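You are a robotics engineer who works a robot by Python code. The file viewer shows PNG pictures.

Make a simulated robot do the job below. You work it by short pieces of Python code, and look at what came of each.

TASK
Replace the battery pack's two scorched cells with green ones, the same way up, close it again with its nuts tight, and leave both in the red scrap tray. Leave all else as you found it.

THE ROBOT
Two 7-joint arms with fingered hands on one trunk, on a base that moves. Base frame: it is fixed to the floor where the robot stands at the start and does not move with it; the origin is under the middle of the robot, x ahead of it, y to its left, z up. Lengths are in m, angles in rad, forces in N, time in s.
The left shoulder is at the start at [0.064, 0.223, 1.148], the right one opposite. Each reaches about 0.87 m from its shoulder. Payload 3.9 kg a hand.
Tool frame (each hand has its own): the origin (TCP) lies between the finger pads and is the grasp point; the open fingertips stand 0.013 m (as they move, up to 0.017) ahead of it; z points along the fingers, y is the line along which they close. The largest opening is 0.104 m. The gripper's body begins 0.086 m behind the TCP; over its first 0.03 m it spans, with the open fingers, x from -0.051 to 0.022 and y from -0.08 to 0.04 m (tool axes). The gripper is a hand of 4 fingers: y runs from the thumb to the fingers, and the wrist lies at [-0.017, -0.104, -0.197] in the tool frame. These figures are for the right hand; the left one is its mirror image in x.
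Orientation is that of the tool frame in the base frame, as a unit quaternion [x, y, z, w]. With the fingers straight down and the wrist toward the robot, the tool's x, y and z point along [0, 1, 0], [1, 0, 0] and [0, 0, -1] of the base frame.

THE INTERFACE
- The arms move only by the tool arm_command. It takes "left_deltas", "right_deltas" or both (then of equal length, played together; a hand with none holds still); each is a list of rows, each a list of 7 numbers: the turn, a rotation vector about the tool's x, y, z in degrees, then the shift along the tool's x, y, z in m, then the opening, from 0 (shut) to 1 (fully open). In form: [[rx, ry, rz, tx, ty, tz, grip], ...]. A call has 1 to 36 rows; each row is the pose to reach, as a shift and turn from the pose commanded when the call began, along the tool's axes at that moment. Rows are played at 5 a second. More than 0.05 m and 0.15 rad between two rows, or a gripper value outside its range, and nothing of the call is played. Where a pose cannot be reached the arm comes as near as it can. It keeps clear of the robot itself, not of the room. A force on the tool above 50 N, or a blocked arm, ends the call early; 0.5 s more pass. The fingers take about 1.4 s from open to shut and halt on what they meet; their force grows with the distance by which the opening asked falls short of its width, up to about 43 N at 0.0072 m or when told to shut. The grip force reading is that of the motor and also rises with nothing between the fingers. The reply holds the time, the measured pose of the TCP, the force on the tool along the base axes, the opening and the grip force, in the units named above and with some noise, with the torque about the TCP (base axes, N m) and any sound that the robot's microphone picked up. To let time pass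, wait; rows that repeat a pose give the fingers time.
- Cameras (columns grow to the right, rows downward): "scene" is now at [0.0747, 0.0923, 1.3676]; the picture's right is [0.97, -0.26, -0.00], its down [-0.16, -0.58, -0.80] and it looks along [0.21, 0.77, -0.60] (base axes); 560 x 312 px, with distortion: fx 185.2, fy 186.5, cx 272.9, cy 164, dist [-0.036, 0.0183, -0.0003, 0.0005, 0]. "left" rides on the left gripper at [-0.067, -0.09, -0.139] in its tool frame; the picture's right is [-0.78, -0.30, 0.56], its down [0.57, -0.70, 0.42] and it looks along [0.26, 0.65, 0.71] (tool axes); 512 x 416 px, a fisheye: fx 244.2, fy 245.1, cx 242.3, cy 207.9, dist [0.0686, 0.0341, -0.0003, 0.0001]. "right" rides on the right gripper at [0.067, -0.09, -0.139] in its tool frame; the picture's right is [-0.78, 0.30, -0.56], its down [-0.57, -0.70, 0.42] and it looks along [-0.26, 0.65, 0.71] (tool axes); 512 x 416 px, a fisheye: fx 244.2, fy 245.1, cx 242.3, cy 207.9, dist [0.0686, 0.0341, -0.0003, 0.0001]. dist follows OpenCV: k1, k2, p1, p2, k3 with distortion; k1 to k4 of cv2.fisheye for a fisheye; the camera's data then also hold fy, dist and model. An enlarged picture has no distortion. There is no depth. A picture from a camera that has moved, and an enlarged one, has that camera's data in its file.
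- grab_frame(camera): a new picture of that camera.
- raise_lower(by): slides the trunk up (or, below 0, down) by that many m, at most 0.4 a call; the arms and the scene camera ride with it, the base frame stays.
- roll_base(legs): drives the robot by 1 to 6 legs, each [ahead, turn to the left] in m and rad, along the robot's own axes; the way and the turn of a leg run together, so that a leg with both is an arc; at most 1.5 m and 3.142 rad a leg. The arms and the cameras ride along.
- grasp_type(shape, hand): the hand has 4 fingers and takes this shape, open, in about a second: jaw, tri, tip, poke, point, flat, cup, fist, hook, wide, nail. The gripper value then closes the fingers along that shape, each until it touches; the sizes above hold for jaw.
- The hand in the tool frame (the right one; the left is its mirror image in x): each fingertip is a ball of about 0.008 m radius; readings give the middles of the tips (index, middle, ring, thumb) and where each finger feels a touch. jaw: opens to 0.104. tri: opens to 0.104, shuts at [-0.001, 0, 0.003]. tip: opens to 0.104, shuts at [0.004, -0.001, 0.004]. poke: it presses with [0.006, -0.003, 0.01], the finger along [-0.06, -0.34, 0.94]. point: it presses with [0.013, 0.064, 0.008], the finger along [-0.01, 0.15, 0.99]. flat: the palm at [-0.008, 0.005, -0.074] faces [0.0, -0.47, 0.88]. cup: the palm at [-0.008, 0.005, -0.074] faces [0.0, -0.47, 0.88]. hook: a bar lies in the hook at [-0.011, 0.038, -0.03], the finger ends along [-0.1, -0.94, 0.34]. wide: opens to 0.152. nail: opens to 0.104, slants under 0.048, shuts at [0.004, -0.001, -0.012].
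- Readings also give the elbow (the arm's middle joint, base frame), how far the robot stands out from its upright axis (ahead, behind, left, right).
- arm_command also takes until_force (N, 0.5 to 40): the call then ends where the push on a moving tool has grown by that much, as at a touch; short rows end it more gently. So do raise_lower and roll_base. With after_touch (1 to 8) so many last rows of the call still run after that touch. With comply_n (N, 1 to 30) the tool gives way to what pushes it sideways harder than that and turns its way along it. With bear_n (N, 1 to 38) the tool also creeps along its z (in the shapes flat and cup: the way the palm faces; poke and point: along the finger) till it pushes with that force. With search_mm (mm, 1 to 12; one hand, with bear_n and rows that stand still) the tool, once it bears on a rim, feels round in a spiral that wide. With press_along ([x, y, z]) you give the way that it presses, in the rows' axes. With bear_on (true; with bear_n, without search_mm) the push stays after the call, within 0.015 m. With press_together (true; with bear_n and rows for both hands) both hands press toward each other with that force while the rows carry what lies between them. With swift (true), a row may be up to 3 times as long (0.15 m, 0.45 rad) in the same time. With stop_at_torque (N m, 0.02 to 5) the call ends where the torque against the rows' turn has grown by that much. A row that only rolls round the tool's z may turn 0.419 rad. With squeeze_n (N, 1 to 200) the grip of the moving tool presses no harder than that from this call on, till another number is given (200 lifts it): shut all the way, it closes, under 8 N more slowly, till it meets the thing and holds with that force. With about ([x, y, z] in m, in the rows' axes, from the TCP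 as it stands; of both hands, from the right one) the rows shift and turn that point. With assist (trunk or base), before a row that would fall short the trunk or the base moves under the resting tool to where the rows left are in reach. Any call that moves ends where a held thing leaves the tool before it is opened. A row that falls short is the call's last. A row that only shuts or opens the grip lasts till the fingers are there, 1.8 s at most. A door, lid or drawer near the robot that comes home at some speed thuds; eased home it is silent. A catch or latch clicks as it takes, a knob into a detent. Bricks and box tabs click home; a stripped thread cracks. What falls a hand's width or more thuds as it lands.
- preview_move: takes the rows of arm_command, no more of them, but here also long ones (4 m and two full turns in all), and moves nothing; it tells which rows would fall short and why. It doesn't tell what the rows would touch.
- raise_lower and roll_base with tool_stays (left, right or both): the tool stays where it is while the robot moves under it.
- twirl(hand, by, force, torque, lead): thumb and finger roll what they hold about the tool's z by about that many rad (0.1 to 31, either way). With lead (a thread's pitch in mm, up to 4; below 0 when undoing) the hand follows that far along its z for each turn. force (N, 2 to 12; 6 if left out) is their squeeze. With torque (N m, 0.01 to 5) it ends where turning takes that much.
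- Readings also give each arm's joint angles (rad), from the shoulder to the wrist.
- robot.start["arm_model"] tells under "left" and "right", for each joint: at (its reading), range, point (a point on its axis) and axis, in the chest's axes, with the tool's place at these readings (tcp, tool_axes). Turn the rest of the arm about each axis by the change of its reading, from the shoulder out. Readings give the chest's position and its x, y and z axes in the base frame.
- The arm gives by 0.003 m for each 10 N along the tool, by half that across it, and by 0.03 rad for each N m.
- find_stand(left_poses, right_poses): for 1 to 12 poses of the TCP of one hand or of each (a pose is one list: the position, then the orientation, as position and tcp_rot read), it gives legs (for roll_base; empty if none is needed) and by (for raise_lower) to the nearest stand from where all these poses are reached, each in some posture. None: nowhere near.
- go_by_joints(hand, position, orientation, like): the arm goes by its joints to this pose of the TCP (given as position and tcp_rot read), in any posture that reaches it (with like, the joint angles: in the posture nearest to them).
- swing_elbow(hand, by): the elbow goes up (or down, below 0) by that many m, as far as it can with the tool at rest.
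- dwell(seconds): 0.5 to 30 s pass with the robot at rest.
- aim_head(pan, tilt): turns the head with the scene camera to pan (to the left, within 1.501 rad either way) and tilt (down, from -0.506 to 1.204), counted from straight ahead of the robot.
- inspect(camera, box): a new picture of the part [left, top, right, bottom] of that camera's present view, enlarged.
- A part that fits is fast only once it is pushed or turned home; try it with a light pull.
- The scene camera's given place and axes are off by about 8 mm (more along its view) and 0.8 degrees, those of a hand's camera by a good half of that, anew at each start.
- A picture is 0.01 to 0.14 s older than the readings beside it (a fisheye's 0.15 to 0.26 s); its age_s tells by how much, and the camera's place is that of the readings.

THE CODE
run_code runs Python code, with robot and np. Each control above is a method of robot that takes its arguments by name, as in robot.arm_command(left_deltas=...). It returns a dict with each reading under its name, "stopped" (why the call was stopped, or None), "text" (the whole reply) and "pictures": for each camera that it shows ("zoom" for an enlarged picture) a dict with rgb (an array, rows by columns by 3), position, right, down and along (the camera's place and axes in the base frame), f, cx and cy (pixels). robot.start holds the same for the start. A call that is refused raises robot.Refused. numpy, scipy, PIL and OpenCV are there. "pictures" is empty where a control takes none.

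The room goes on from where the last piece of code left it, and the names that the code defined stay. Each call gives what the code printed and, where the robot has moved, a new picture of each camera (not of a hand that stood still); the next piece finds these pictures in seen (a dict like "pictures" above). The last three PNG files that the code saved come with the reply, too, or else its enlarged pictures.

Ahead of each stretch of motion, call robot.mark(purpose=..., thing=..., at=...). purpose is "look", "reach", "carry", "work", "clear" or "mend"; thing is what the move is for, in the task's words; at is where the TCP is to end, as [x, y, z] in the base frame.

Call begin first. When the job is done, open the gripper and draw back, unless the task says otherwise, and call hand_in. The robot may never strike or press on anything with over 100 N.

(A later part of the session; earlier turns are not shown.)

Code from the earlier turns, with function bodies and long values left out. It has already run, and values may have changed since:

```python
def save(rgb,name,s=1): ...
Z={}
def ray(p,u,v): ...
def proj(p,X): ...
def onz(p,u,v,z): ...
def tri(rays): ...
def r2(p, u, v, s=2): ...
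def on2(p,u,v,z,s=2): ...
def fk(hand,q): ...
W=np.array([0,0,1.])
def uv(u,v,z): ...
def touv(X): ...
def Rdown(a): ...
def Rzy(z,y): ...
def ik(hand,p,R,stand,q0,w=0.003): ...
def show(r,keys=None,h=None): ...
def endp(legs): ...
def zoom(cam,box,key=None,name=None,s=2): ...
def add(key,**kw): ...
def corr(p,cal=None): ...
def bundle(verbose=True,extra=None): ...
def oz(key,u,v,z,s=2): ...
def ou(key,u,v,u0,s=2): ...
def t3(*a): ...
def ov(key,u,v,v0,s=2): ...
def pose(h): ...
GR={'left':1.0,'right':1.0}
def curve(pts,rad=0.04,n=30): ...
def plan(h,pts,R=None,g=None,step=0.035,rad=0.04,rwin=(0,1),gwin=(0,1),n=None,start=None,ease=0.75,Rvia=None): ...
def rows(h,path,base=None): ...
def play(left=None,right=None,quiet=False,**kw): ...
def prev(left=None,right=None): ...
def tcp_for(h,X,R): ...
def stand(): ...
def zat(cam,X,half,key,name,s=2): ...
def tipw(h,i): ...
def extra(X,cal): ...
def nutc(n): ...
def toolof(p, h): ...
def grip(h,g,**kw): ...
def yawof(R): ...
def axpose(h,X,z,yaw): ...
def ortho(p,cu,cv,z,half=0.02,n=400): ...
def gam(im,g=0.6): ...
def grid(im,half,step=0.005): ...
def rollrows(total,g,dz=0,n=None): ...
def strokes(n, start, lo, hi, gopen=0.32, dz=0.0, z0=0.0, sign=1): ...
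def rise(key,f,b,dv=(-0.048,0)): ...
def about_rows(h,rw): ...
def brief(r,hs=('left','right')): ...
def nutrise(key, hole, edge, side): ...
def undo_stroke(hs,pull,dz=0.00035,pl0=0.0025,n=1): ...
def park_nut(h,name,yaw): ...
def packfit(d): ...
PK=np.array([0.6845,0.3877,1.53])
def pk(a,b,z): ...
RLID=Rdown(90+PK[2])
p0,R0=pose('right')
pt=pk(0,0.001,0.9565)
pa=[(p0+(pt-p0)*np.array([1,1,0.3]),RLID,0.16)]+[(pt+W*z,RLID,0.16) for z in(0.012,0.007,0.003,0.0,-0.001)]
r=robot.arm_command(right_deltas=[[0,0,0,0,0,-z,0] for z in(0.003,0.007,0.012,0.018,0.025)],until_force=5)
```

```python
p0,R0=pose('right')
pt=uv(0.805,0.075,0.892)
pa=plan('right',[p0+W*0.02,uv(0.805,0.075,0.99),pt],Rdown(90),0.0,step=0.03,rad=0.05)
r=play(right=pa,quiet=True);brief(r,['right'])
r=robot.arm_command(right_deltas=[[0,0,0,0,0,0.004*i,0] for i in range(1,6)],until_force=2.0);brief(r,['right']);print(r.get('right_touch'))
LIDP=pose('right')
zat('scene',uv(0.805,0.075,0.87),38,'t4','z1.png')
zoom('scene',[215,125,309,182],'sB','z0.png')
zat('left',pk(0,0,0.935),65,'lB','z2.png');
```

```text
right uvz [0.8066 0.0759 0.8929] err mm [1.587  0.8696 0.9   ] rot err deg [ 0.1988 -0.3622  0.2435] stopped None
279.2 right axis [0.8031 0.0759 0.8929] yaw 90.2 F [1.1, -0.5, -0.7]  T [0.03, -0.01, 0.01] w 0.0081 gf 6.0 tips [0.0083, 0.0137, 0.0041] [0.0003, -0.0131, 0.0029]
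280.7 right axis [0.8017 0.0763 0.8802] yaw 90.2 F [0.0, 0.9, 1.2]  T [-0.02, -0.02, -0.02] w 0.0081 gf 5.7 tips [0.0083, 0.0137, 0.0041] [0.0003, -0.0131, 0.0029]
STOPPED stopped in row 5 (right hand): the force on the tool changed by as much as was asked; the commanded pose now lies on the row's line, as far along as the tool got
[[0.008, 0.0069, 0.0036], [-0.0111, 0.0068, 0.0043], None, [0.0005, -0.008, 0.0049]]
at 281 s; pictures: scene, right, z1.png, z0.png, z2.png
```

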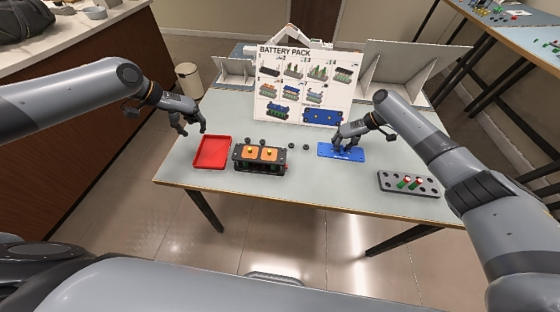

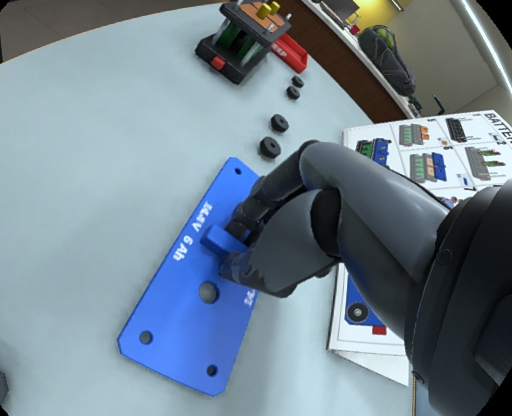

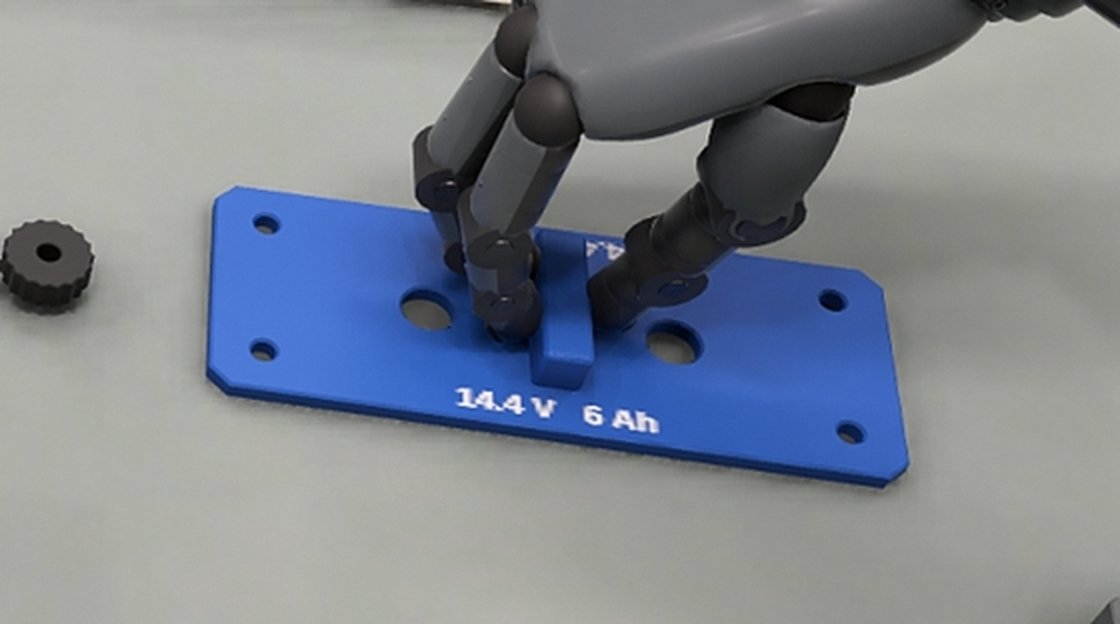

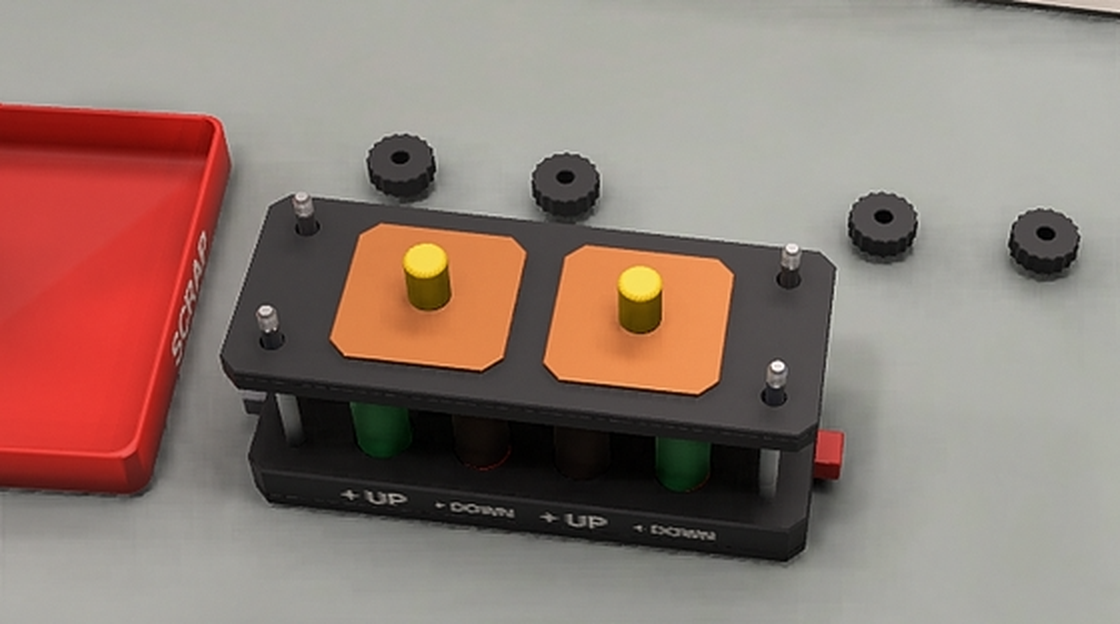

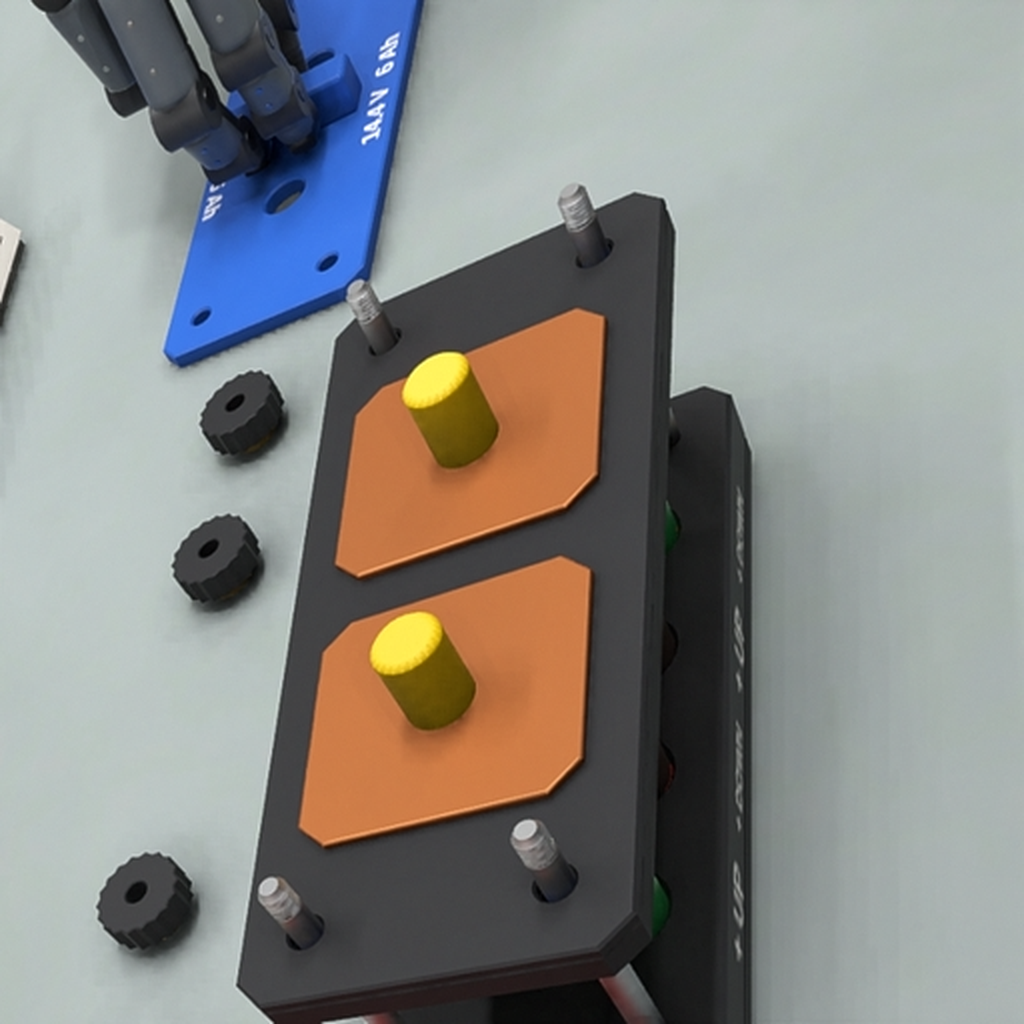

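```python
print(packfit({'FR':oz('sB',777,366,.951),'BR':oz('sB',792,249,.951),'FL':oz('sB',267,311,.951),'BL':oz('sB',303,198,.951)}))
print(packfit({'FR':oz('lB',572,191,.951),'BR':oz('lB',357,287,.951),'FL':oz('lB',526,831,.951),'BL':oz('lB',273,887,.951)}))
for n,a,b in(('postL',(426,259),(407,642)),('postR',(641,282),(435,378)),('plateFR',(798,430),(663,205)),('sFL',(267,311),(526,831))): print(n,t3(('sB',)+a,('lB',)+b))
robot.mark(purpose='reach',thing='top plate',at=list(pk(0,0,0.9375)))
r=robot.arm_command(right_deltas=[[0,0,0,0,0,0,0.22]]);brief(r,['right']);GR['right']=0.22
p0,R0=pose('right')
RPL=Rdown(PK[2])
pt=pk(0,0,0.975)
pa=plan('right',[p0+W*0.11,pt+W*0.035,pt],RPL,0.89,rwin=(0.12,0.88),gwin=(0.1,0.7),rad=0.06)
r=play(right=pa+[pa[-1]]);
zoom('right',[130,150,330,350],'t1','z0.png');
```

```text
(array([0.6833, 0.3874, 1.676 ]), np.float64(0.5884613080802126))
(array([0.6838, 0.3875, 1.5775]), np.float64(0.37102900381091874))
postL (array([0.683 , 0.4215, 0.9546]), array([0.005, 0.005]))
postR (array([0.6849, 0.3532, 0.955 ]), array([0.137, 0.137]))
plateFR (array([0.6493, 0.2986, 0.9352]), array([0.8962, 0.8962]))
sFL (array([0.658 , 0.4666, 0.9503]), array([0.2535, 0.2535]))
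282.2 right axis [0.8017 0.0761 0.8801] yaw 90.2 F [-0.6, -0.8, 1.3] [-0.16, 0.06, 0.58] T [-0.03, 0.0, 0.03] w 0.022 gf 0.0 tips [0.0083, 0.0196, 0.0039] [0.0, -0.0229, 0.0027]
time_s: 286.8
right_position: [0.6114, 0.5008, 0.9737]
right_tcp_rot: [0.635, 0.773, -0.002, 0.0]
right_ft_force: [0.7, 0.4, 0.3]
right_wrist_torque: [-0.01, 0.0, -0.04]
right_gripper_width: 0.0921
right_gripper_force: 0.0
right_shape: tri
right_fingertips: [[0.0115, 0.0542, 0.0039], [-0.0117, 0.0541, 0.0037], [-0.0305, -0.0076, -0.0542], [-0.0006, -0.0547, 0.003]]
right_joint angles: [0.977, 0.286, -1.18, 1.756, 0.374, -1.642, 1.438]
right joints allow a turn about the tool's z of: [1.745, -2.967]
right uvz [0.6881 0.3888 0.9737] err mm [ 3.592   1.0674 -1.3   ] rot err deg [-0.1498  0.1733 -0.1894] stopped None
at 287 s; pictures: scene, right, z0.png
```

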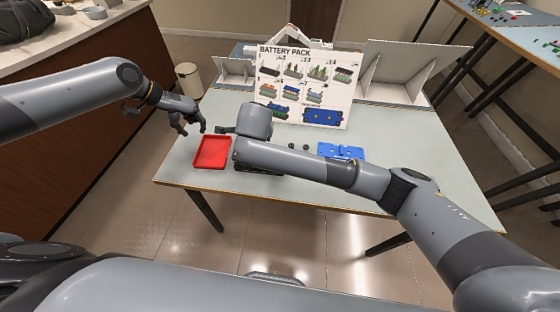

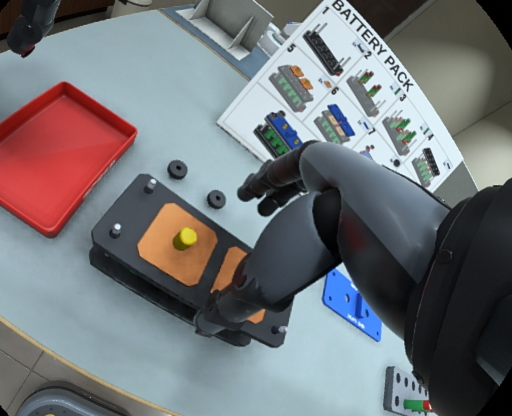

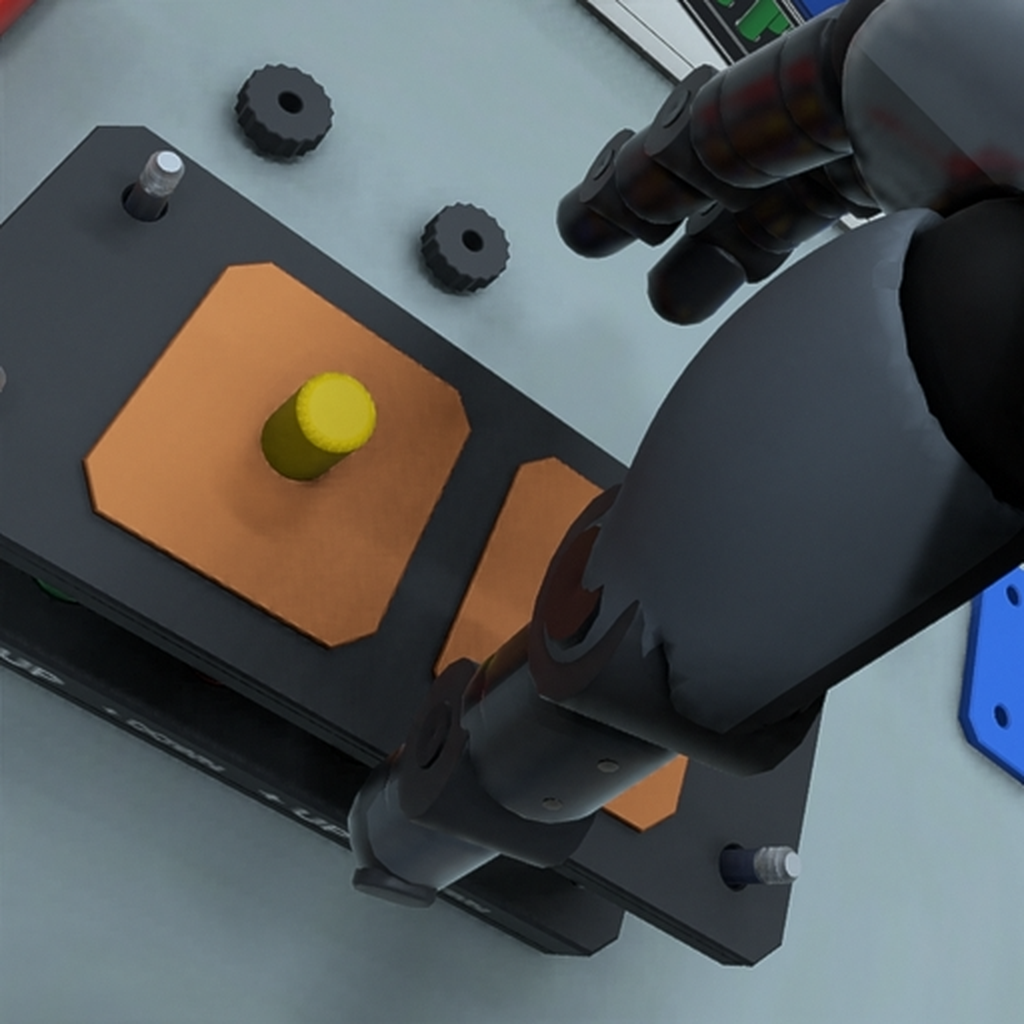

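```python
def camtool(h):
    s=1 if h=='right' else -1
    al=np.array([-0.2647*s,0.6485,0.7137]);ri=np.array([-0.7753,0.2971*s,-0.5575*s])
    al/=np.linalg.norm(al);ri-=al*(ri@al);ri/=np.linalg.norm(ri)
    return np.array([0.0674*s,-0.0901,-0.1399]),np.c_[ri,np.cross(al,ri),al]
def toolof(p,h=None):
    h=h or p['cam'];t,Rct=camtool(h)
    Rc=np.c_[p['right'],p['down'],p['along']];u_,_,vt=np.linalg.svd(Rc);Rc=u_@vt
    R=Rc@Rct.T;return np.array(p['position'])-R@t,R
def tl(key):
    p,R=toolof(Z[key]);return touv(p),yawof(R),touv(R[:,2])
print(tl('t1'))
f=packfit({'BL':oz('t1',169,163,.951),'FR':oz('t1',792,865,.951)});print(f,oz('t1',337,412,.954))
```

```text
(array([0.6873, 0.3878, 0.9744]), np.float64(1.3135915508630793), array([-0.0035, -0.0018, -1.    ]))
(array([0.6834, 0.3876, 1.4685]), np.float64(0.6131548187675029)) [0.6829 0.4215 0.954 ]
at 287 s; pictures: none, as the robot has not moved
```

```python
PK=np.array([0.6834,0.3876,1.55])
def playc(h,path,base,**kw):
    GR[h]=path[-1][2]
    r=robot.arm_command(**{h+'_deltas':rows(h,path,base)},**kw);brief(r,[h]);return r
b=toolof(Z['t1']);RPL=Rdown(PK[2])
pt=pk(0,0,0.9372)
pa=plan('right',[pt+W*0.02,pt],RPL,0.86,start=b+(0.89,),n=5,rad=0.01)
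r=playc('right',pa,b)
robot.mark(purpose='carry',thing='top plate with bus bars',at=list(uv(0.66,0.12,0.873)))
r=robot.arm_command(right_deltas=[[0,0,0,0,0,0,0]],squeeze_n=12);show(r,h='right');GR['right']=0
PLG=pose('right')
zoom('right',[70,130,330,390],'plg','z0.png');print(tl('plg'))
zat('left',pk(0,0,0.935),65,'t2','z2.png');
```

```text
288.2 right axis [0.6829 0.3918 0.9362] yaw 1.4 F [0.7, -1.0, -0.3]  T [0.03, -0.02, -0.03] w 0.09 gf 0.1 tips [0.0125, 0.0523, 0.0044] [0.0009, -0.0539, 0.0026]
time_s: 289.7
right_position: [0.6066, 0.4995, 0.9361]
right_tcp_rot: [0.634, 0.773, -0.002, 0.0]
right_ft_force: [0.9, 0.6, -0.3]
right_mean force: [0.49, 0.07, 0.21]
right_wrist_torque: [0.02, 0.03, 0.02]
right_gripper_width: 0.0721
right_gripper_force: 12.2
right_shape: tri
right_fingertips: [[0.0104, 0.0436, 0.0035], [-0.011, 0.044, 0.004], [-0.0298, -0.0071, -0.059], [0.0003, -0.0429, 0.0027]]
right_touch: [[0.0111, 0.0389, 0.0038], [-0.011, 0.0393, 0.0038], -, [-0.0004, -0.0367, 0.0028]]
right_joint angles: [0.927, 0.284, -1.232, 1.719, 0.318, -1.578, 1.461]
right joints allow a turn about the tool's z of: [1.745, -2.793]
(array([0.6832, 0.3879, 0.9349]), np.float64(1.2644804789026862), array([-0.0032, -0.0002, -1.    ]))
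at 290 s; pictures: scene, right, z0.png, z2.png
```

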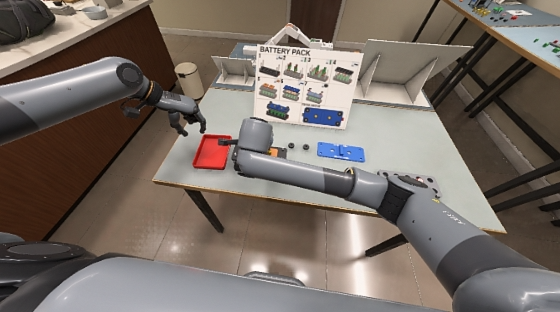

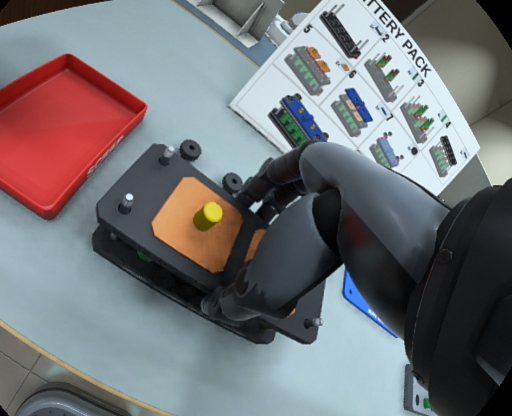

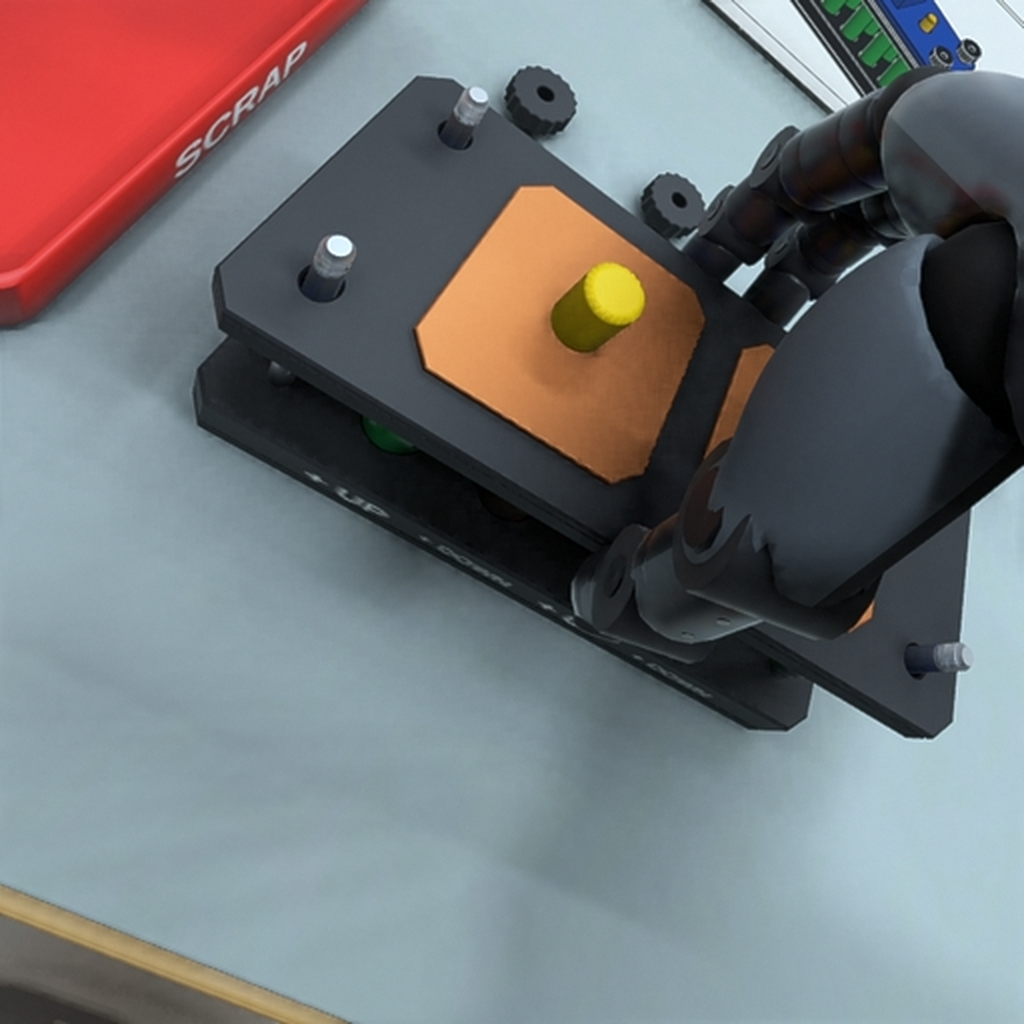

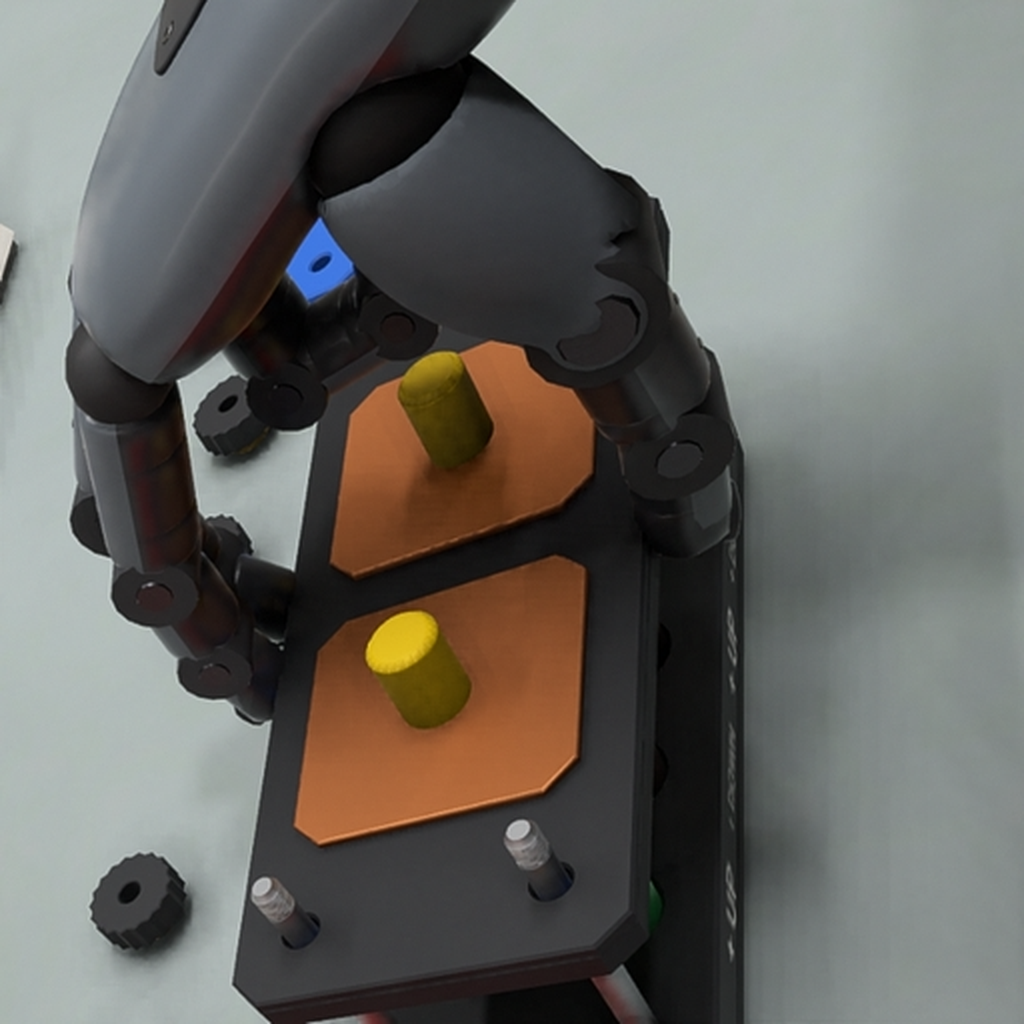

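```python
r=robot.arm_command(right_deltas=[[0,0,0,0,0,-z,0] for z in(0.003,0.007,0.012,0.017,0.022,0.027,0.033,0.04)],until_force=8);show(r,h='right')
zoom('right',[70,130,330,390],'plu','z0.png');print(tl('plu'))
zat('left',pk(0,0,0.945),75,'t2','z2.png');
```

```text
time_s: 291.9
right_position: [0.6062, 0.499, 0.9766]
right_tcp_rot: [0.634, 0.773, -0.002, 0.0]
right_ft_force: [0.0, -0.2, -2.7]
right_wrist_torque: [-0.01, -0.02, 0.0]
right_gripper_width: 0.0728
right_gripper_force: 12.0
right_shape: tri
right_fingertips: [[0.0104, 0.0436, 0.0035], [-0.011, 0.044, 0.004], [-0.03, -0.0049, -0.0643], [0.0003, -0.0429, 0.0027]]
right_touch: [[0.0111, 0.0385, 0.0036], [-0.0113, 0.0392, 0.0033], -, [-0.0002, -0.0372, 0.0034]]
right_joint angles: [0.972, 0.29, -1.176, 1.777, 0.37, -1.656, 1.44]
right joints allow a turn about the tool's z of: [1.571, -2.967]
(array([0.6827, 0.3874, 0.9763]), np.float64(1.409438255333185), array([-0.0027, -0.0019, -1.    ]))
at 292 s; pictures: scene, right, z0.png, z2.png
```

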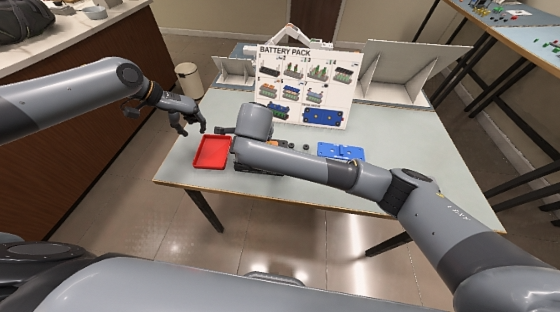

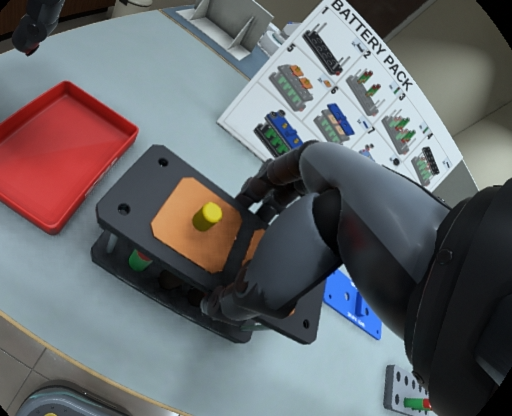

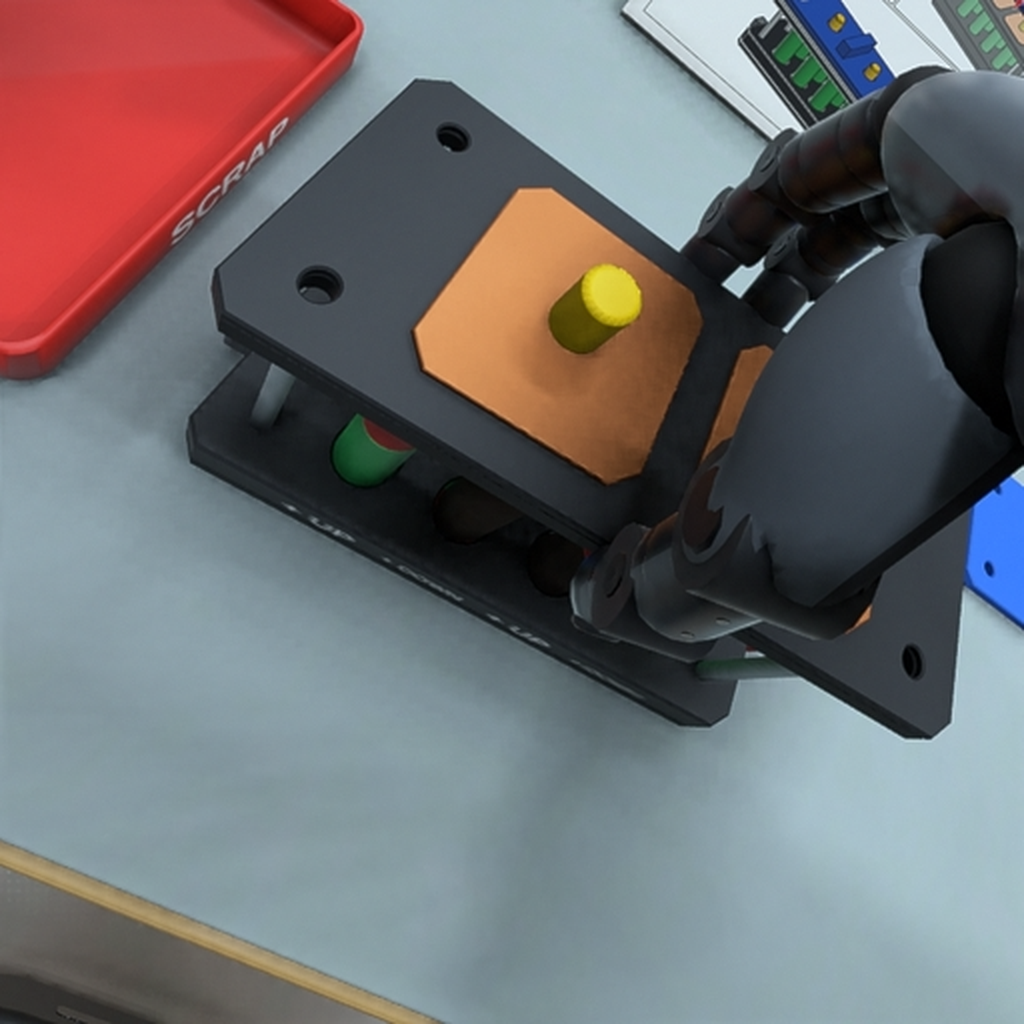

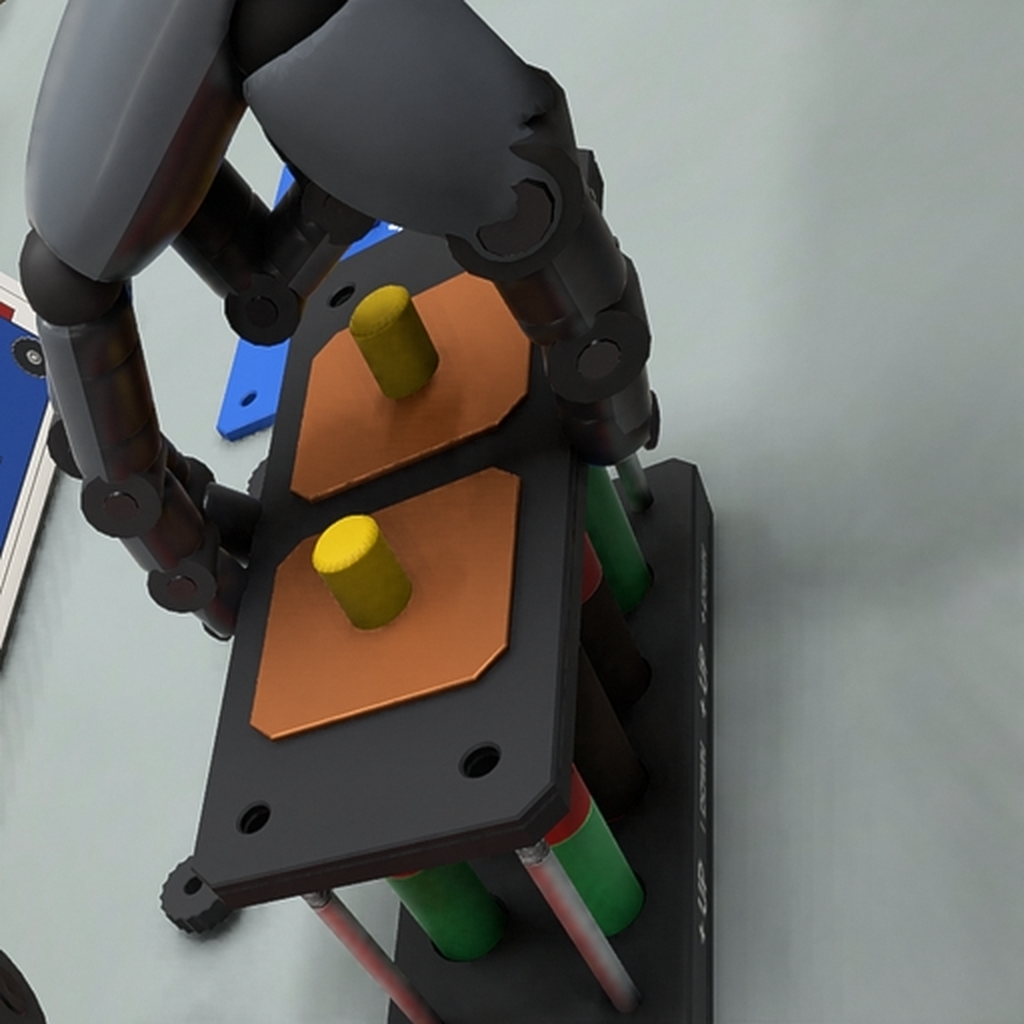

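```python
b=toolof(Z['plu'])
pt=uv(0.665,0.115,0.884)
pa=plan('right',[b[0]+W*0.012,uv(0.665,0.115,0.985),pt],Rdown(0),0.0,start=b+(0,),step=0.025,rad=0.05)
r=playc('right',pa,b)
r=robot.arm_command(right_deltas=[[0,0,0,0,0,0.004*i,0] for i in range(1,6)],until_force=4.0);brief(r,['right']);print(r.get('right_touch'))
PLP=pose('right')
zoom('right',[70,130,330,390],'plp','z0.png');print(tl('plp'))
zoom('scene',[225,135,299,182],'sC','z1.png')
zat('left',pk(0,0,0.925),65,'lC','z2.png');
```

```text
296.4 right axis [0.6671 0.1179 0.8837] yaw 0.5 F [1.2, -0.2, -3.1]  T [-0.01, 0.01, 0.01] w 0.0727 gf 12.5 tips [0.0104, 0.0436, 0.0035] [0.0003, -0.0429, 0.0027]
297.9 right axis [0.6666 0.1192 0.8726] yaw 0.4 F [-0.5, 0.2, -2.1]  T [-0.03, -0.01, 0.03] w 0.069 gf 12.0 tips [0.0104, 0.0436, 0.0035] [-0.0014, -0.0433, 0.003]
STOPPED stopped in row 5 (right hand): the force on the tool changed by as much as was asked; the commanded pose now lies on the row's line, as far along as the tool got
[[0.0105, 0.0376, 0.004], [-0.0111, 0.0392, 0.0039], None, [-0.0008, -0.0374, 0.0035]]
(array([0.6667, 0.1152, 0.8728]), np.float64(0.3788272455842582), array([ 0.0033,  0.0032, -1.    ]))
at 298 s; pictures: scene, right, z0.png, z1.png, z2.png
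```

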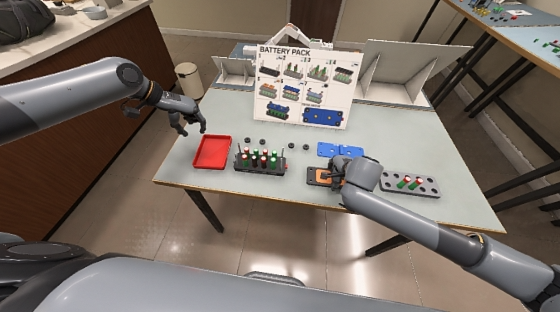

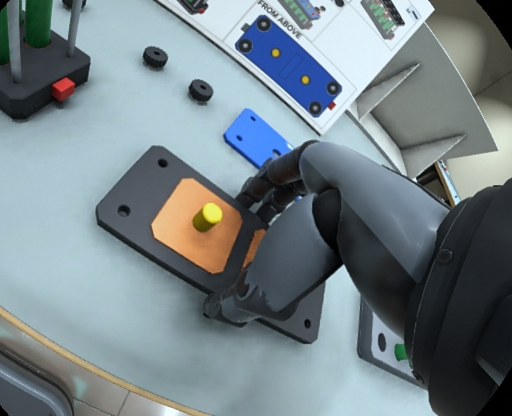

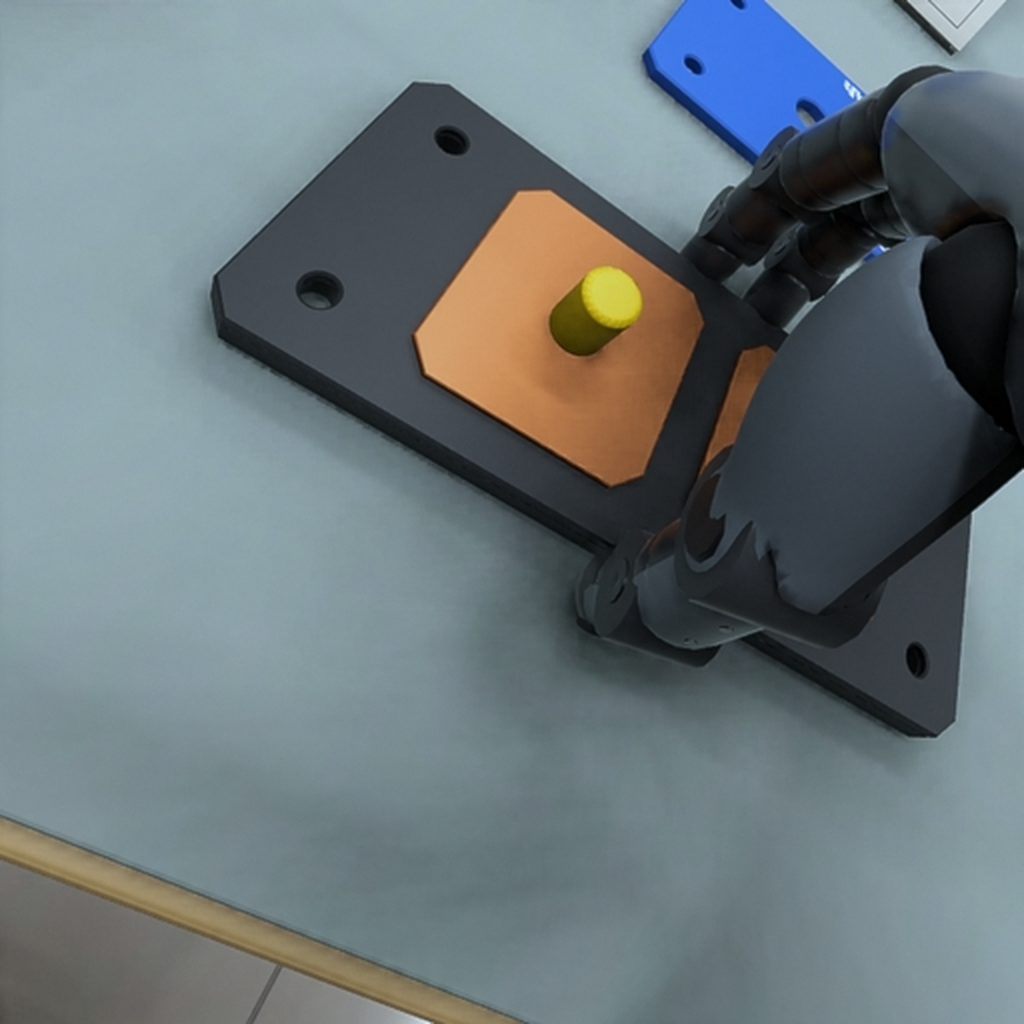

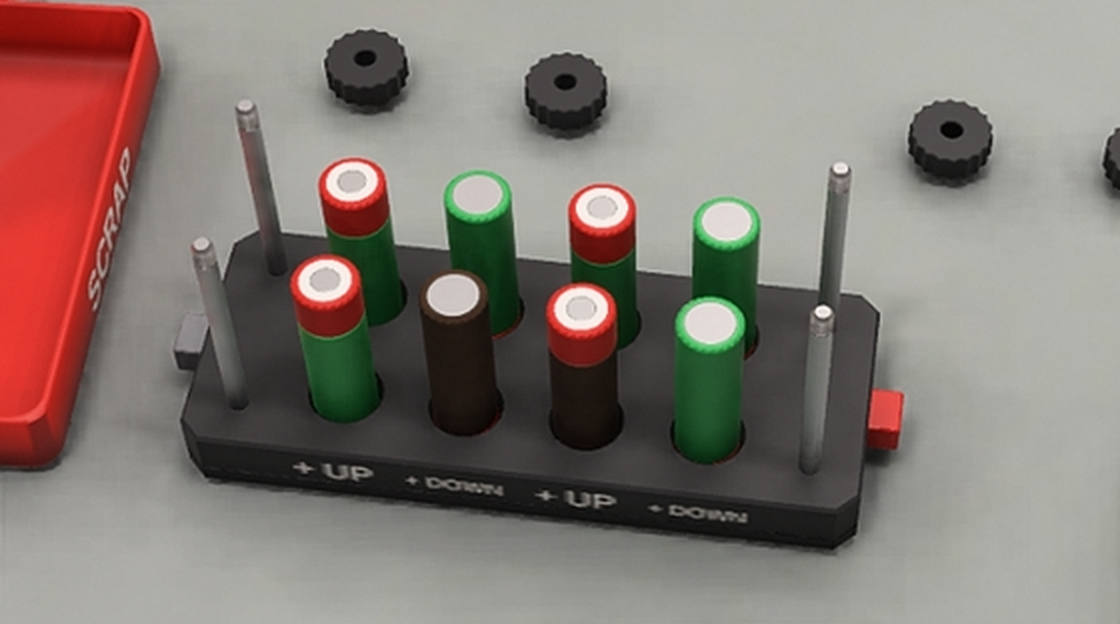

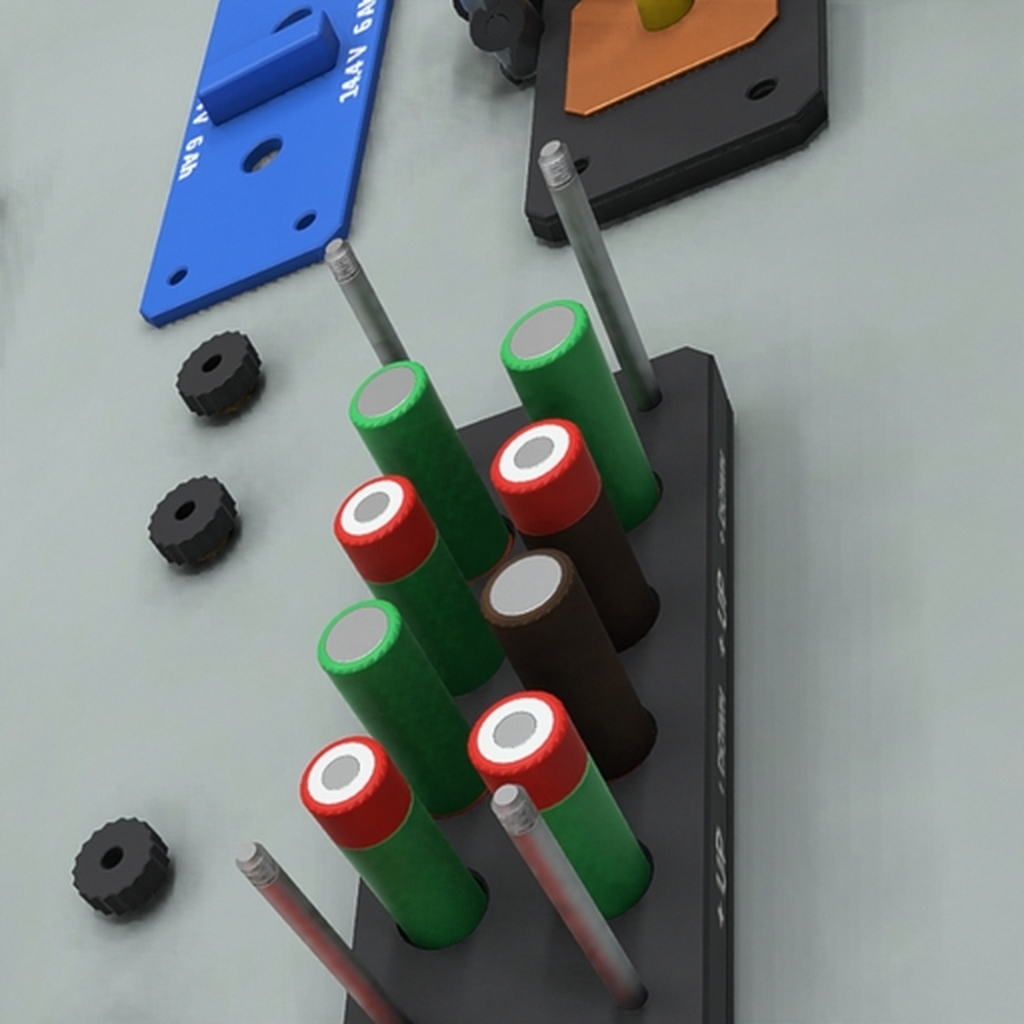

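```python
C={}
def topk(X):
    c,s=np.cos(np.radians(PK[2])),np.sin(np.radians(PK[2]));d=X[:2]-PK[:2];return np.array([d[0]*c+d[1]*s,-d[0]*s+d[1]*c,X[2]])
for n,a,b in(('F1',(325,279),(515,730)),('F2',(454,294),(525,586)),('F3',(581,308),(534,452)),('F4',(711,323),(543,333)),('B1',(352,181),(341,773)),('B2',(478,195),(357,634)),('B3',(603,207),(372,505)),('B4',(727,221),(386,392)),('sFL',(202,244),(506,795)),('sBL',(245,106),(249,852)),('sFR',(823,312),(551,150)),('sBR',(841,168),(335,246))):
    X,e=t3(('sC',)+a,('lC',)+b);C[n]=X;print(n,X,topk(X),e)
print('socket',topk(oz('sC',466,411,.878)),topk(oz('sC',587,425,.878)),np.linalg.norm(oz('sC',550,425,.878)-oz('sC',624,425,.878)))
print('cell dia',np.linalg.norm(oz('sC',546,313,.929)-oz('sC',617,313,.929)))
robot.mark(purpose='clear',thing='top plate',at=list(uv(0.665,0.115,0.96)))
r=robot.arm_command(right_deltas=[[0,0,0,0,0,0,0.86]]);brief(r,['right']);GR['right']=0.86
zoom('right',[70,130,330,390],'plr','z0.png');
```

```text
F1 [0.6651 0.4384 0.9327] [-0.0169  0.0513  0.9327] [0.1551 0.1551]
F2 [0.6661 0.404  0.9323] [-0.0168  0.0169  0.9323] [0.1753 0.1753]
F3 [0.6666 0.3702 0.933 ] [-0.0173 -0.0169  0.933 ] [0.2796 0.2796]
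F4 [0.6676 0.3361 0.9325] [-0.0172 -0.0511  0.9325] [0.1817 0.1817]
B1 [0.6995 0.4394 0.9324] [0.0175 0.0513 0.9324] [0.257 0.257]
B2 [0.7005 0.4048 0.9323] [0.0176 0.0167 0.9323] [0.3558 0.3558]
B3 [0.7012 0.3706 0.9331] [ 0.0174 -0.0175  0.9331] [0.2643 0.2643]
B4 [0.7023 0.337  0.9326] [ 0.0175 -0.0511  0.9326] [0.2499 0.2499]
sFL [0.6578 0.4668 0.9507] [-0.0235  0.0798  0.9507] [0.3069 0.3069]
sBL [0.7054 0.4682 0.9507] [0.0242 0.08   0.9507] [0.2235 0.2235]
sFR [0.6618 0.307  0.9511] [-0.0238 -0.08    0.9511] [0.2452 0.2452]
sBR [0.7098 0.3082 0.9512] [ 0.0243 -0.0801  0.9512] [0.1803 0.1803]
socket [-0.0164  0.0173  0.878 ] [-0.0165 -0.017   0.878 ] 0.020656817645320274
cell dia 0.018633044303557937
299.2 right axis [0.6663 0.1191 0.8716] yaw 0.5 F [-0.7, 1.3, 0.8] [-0.28, -0.16, -0.27] T [-0.02, 0.0, -0.01] w 0.0893 gf 0.1 tips [0.0128, 0.0517, 0.004] [0.0002, -0.0532, 0.0032]
at 299 s; pictures: scene, right, z0.png
```

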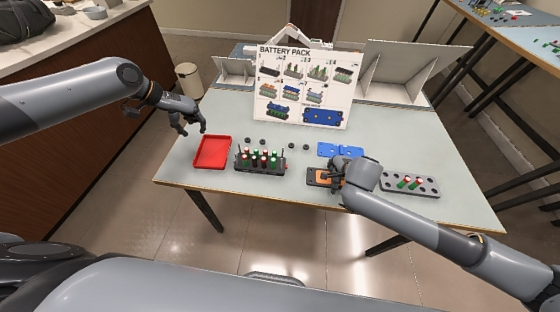

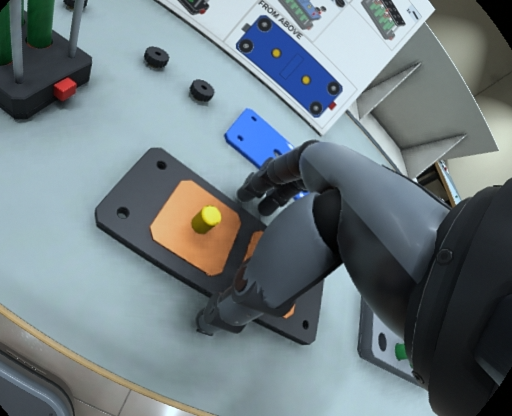

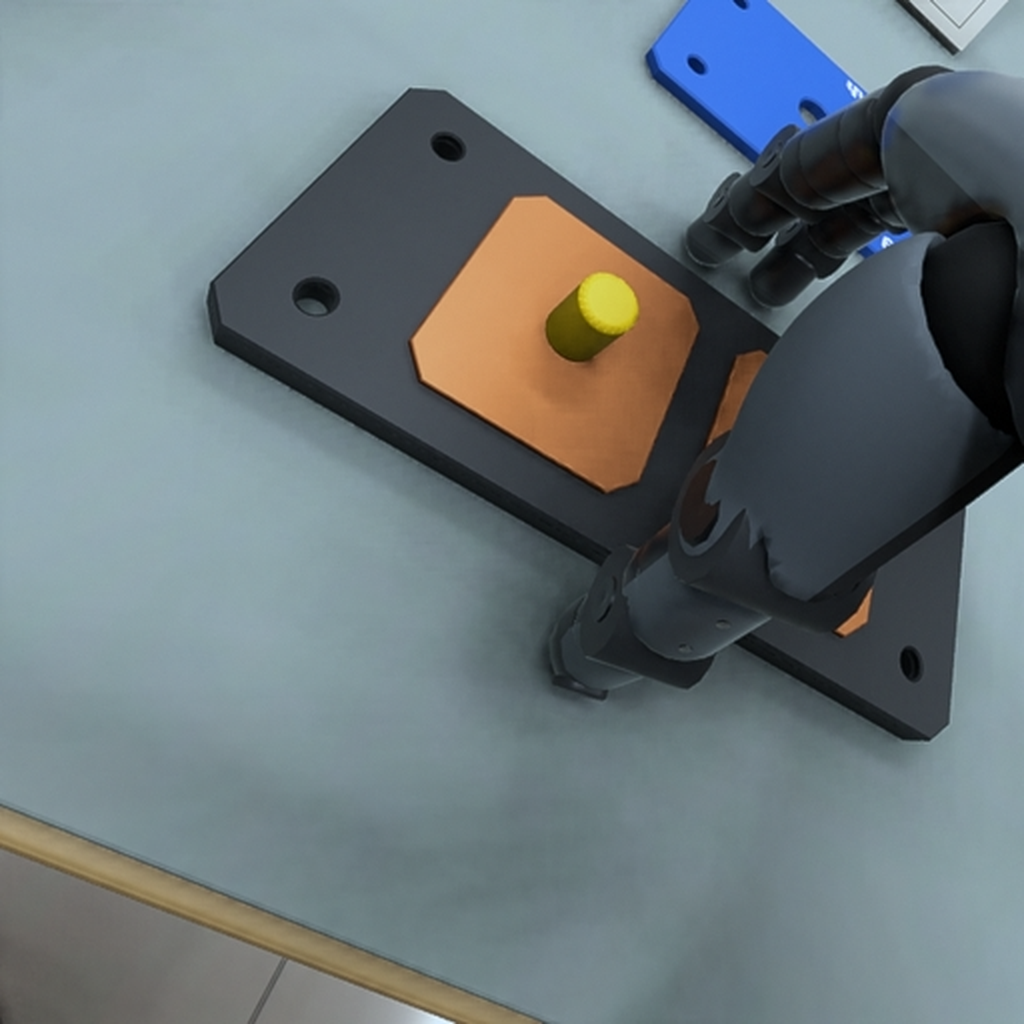

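```python
zoom('scene',[180,125,250,175],'sT','z0.png')
zoom('left',[225,215,355,345],'lT','z1.png')
zoom('scene',[365,155,455,207],'sR','z2.png');
```

```text
at 299 s; pictures: z0.png, z1.png, z2.png
```

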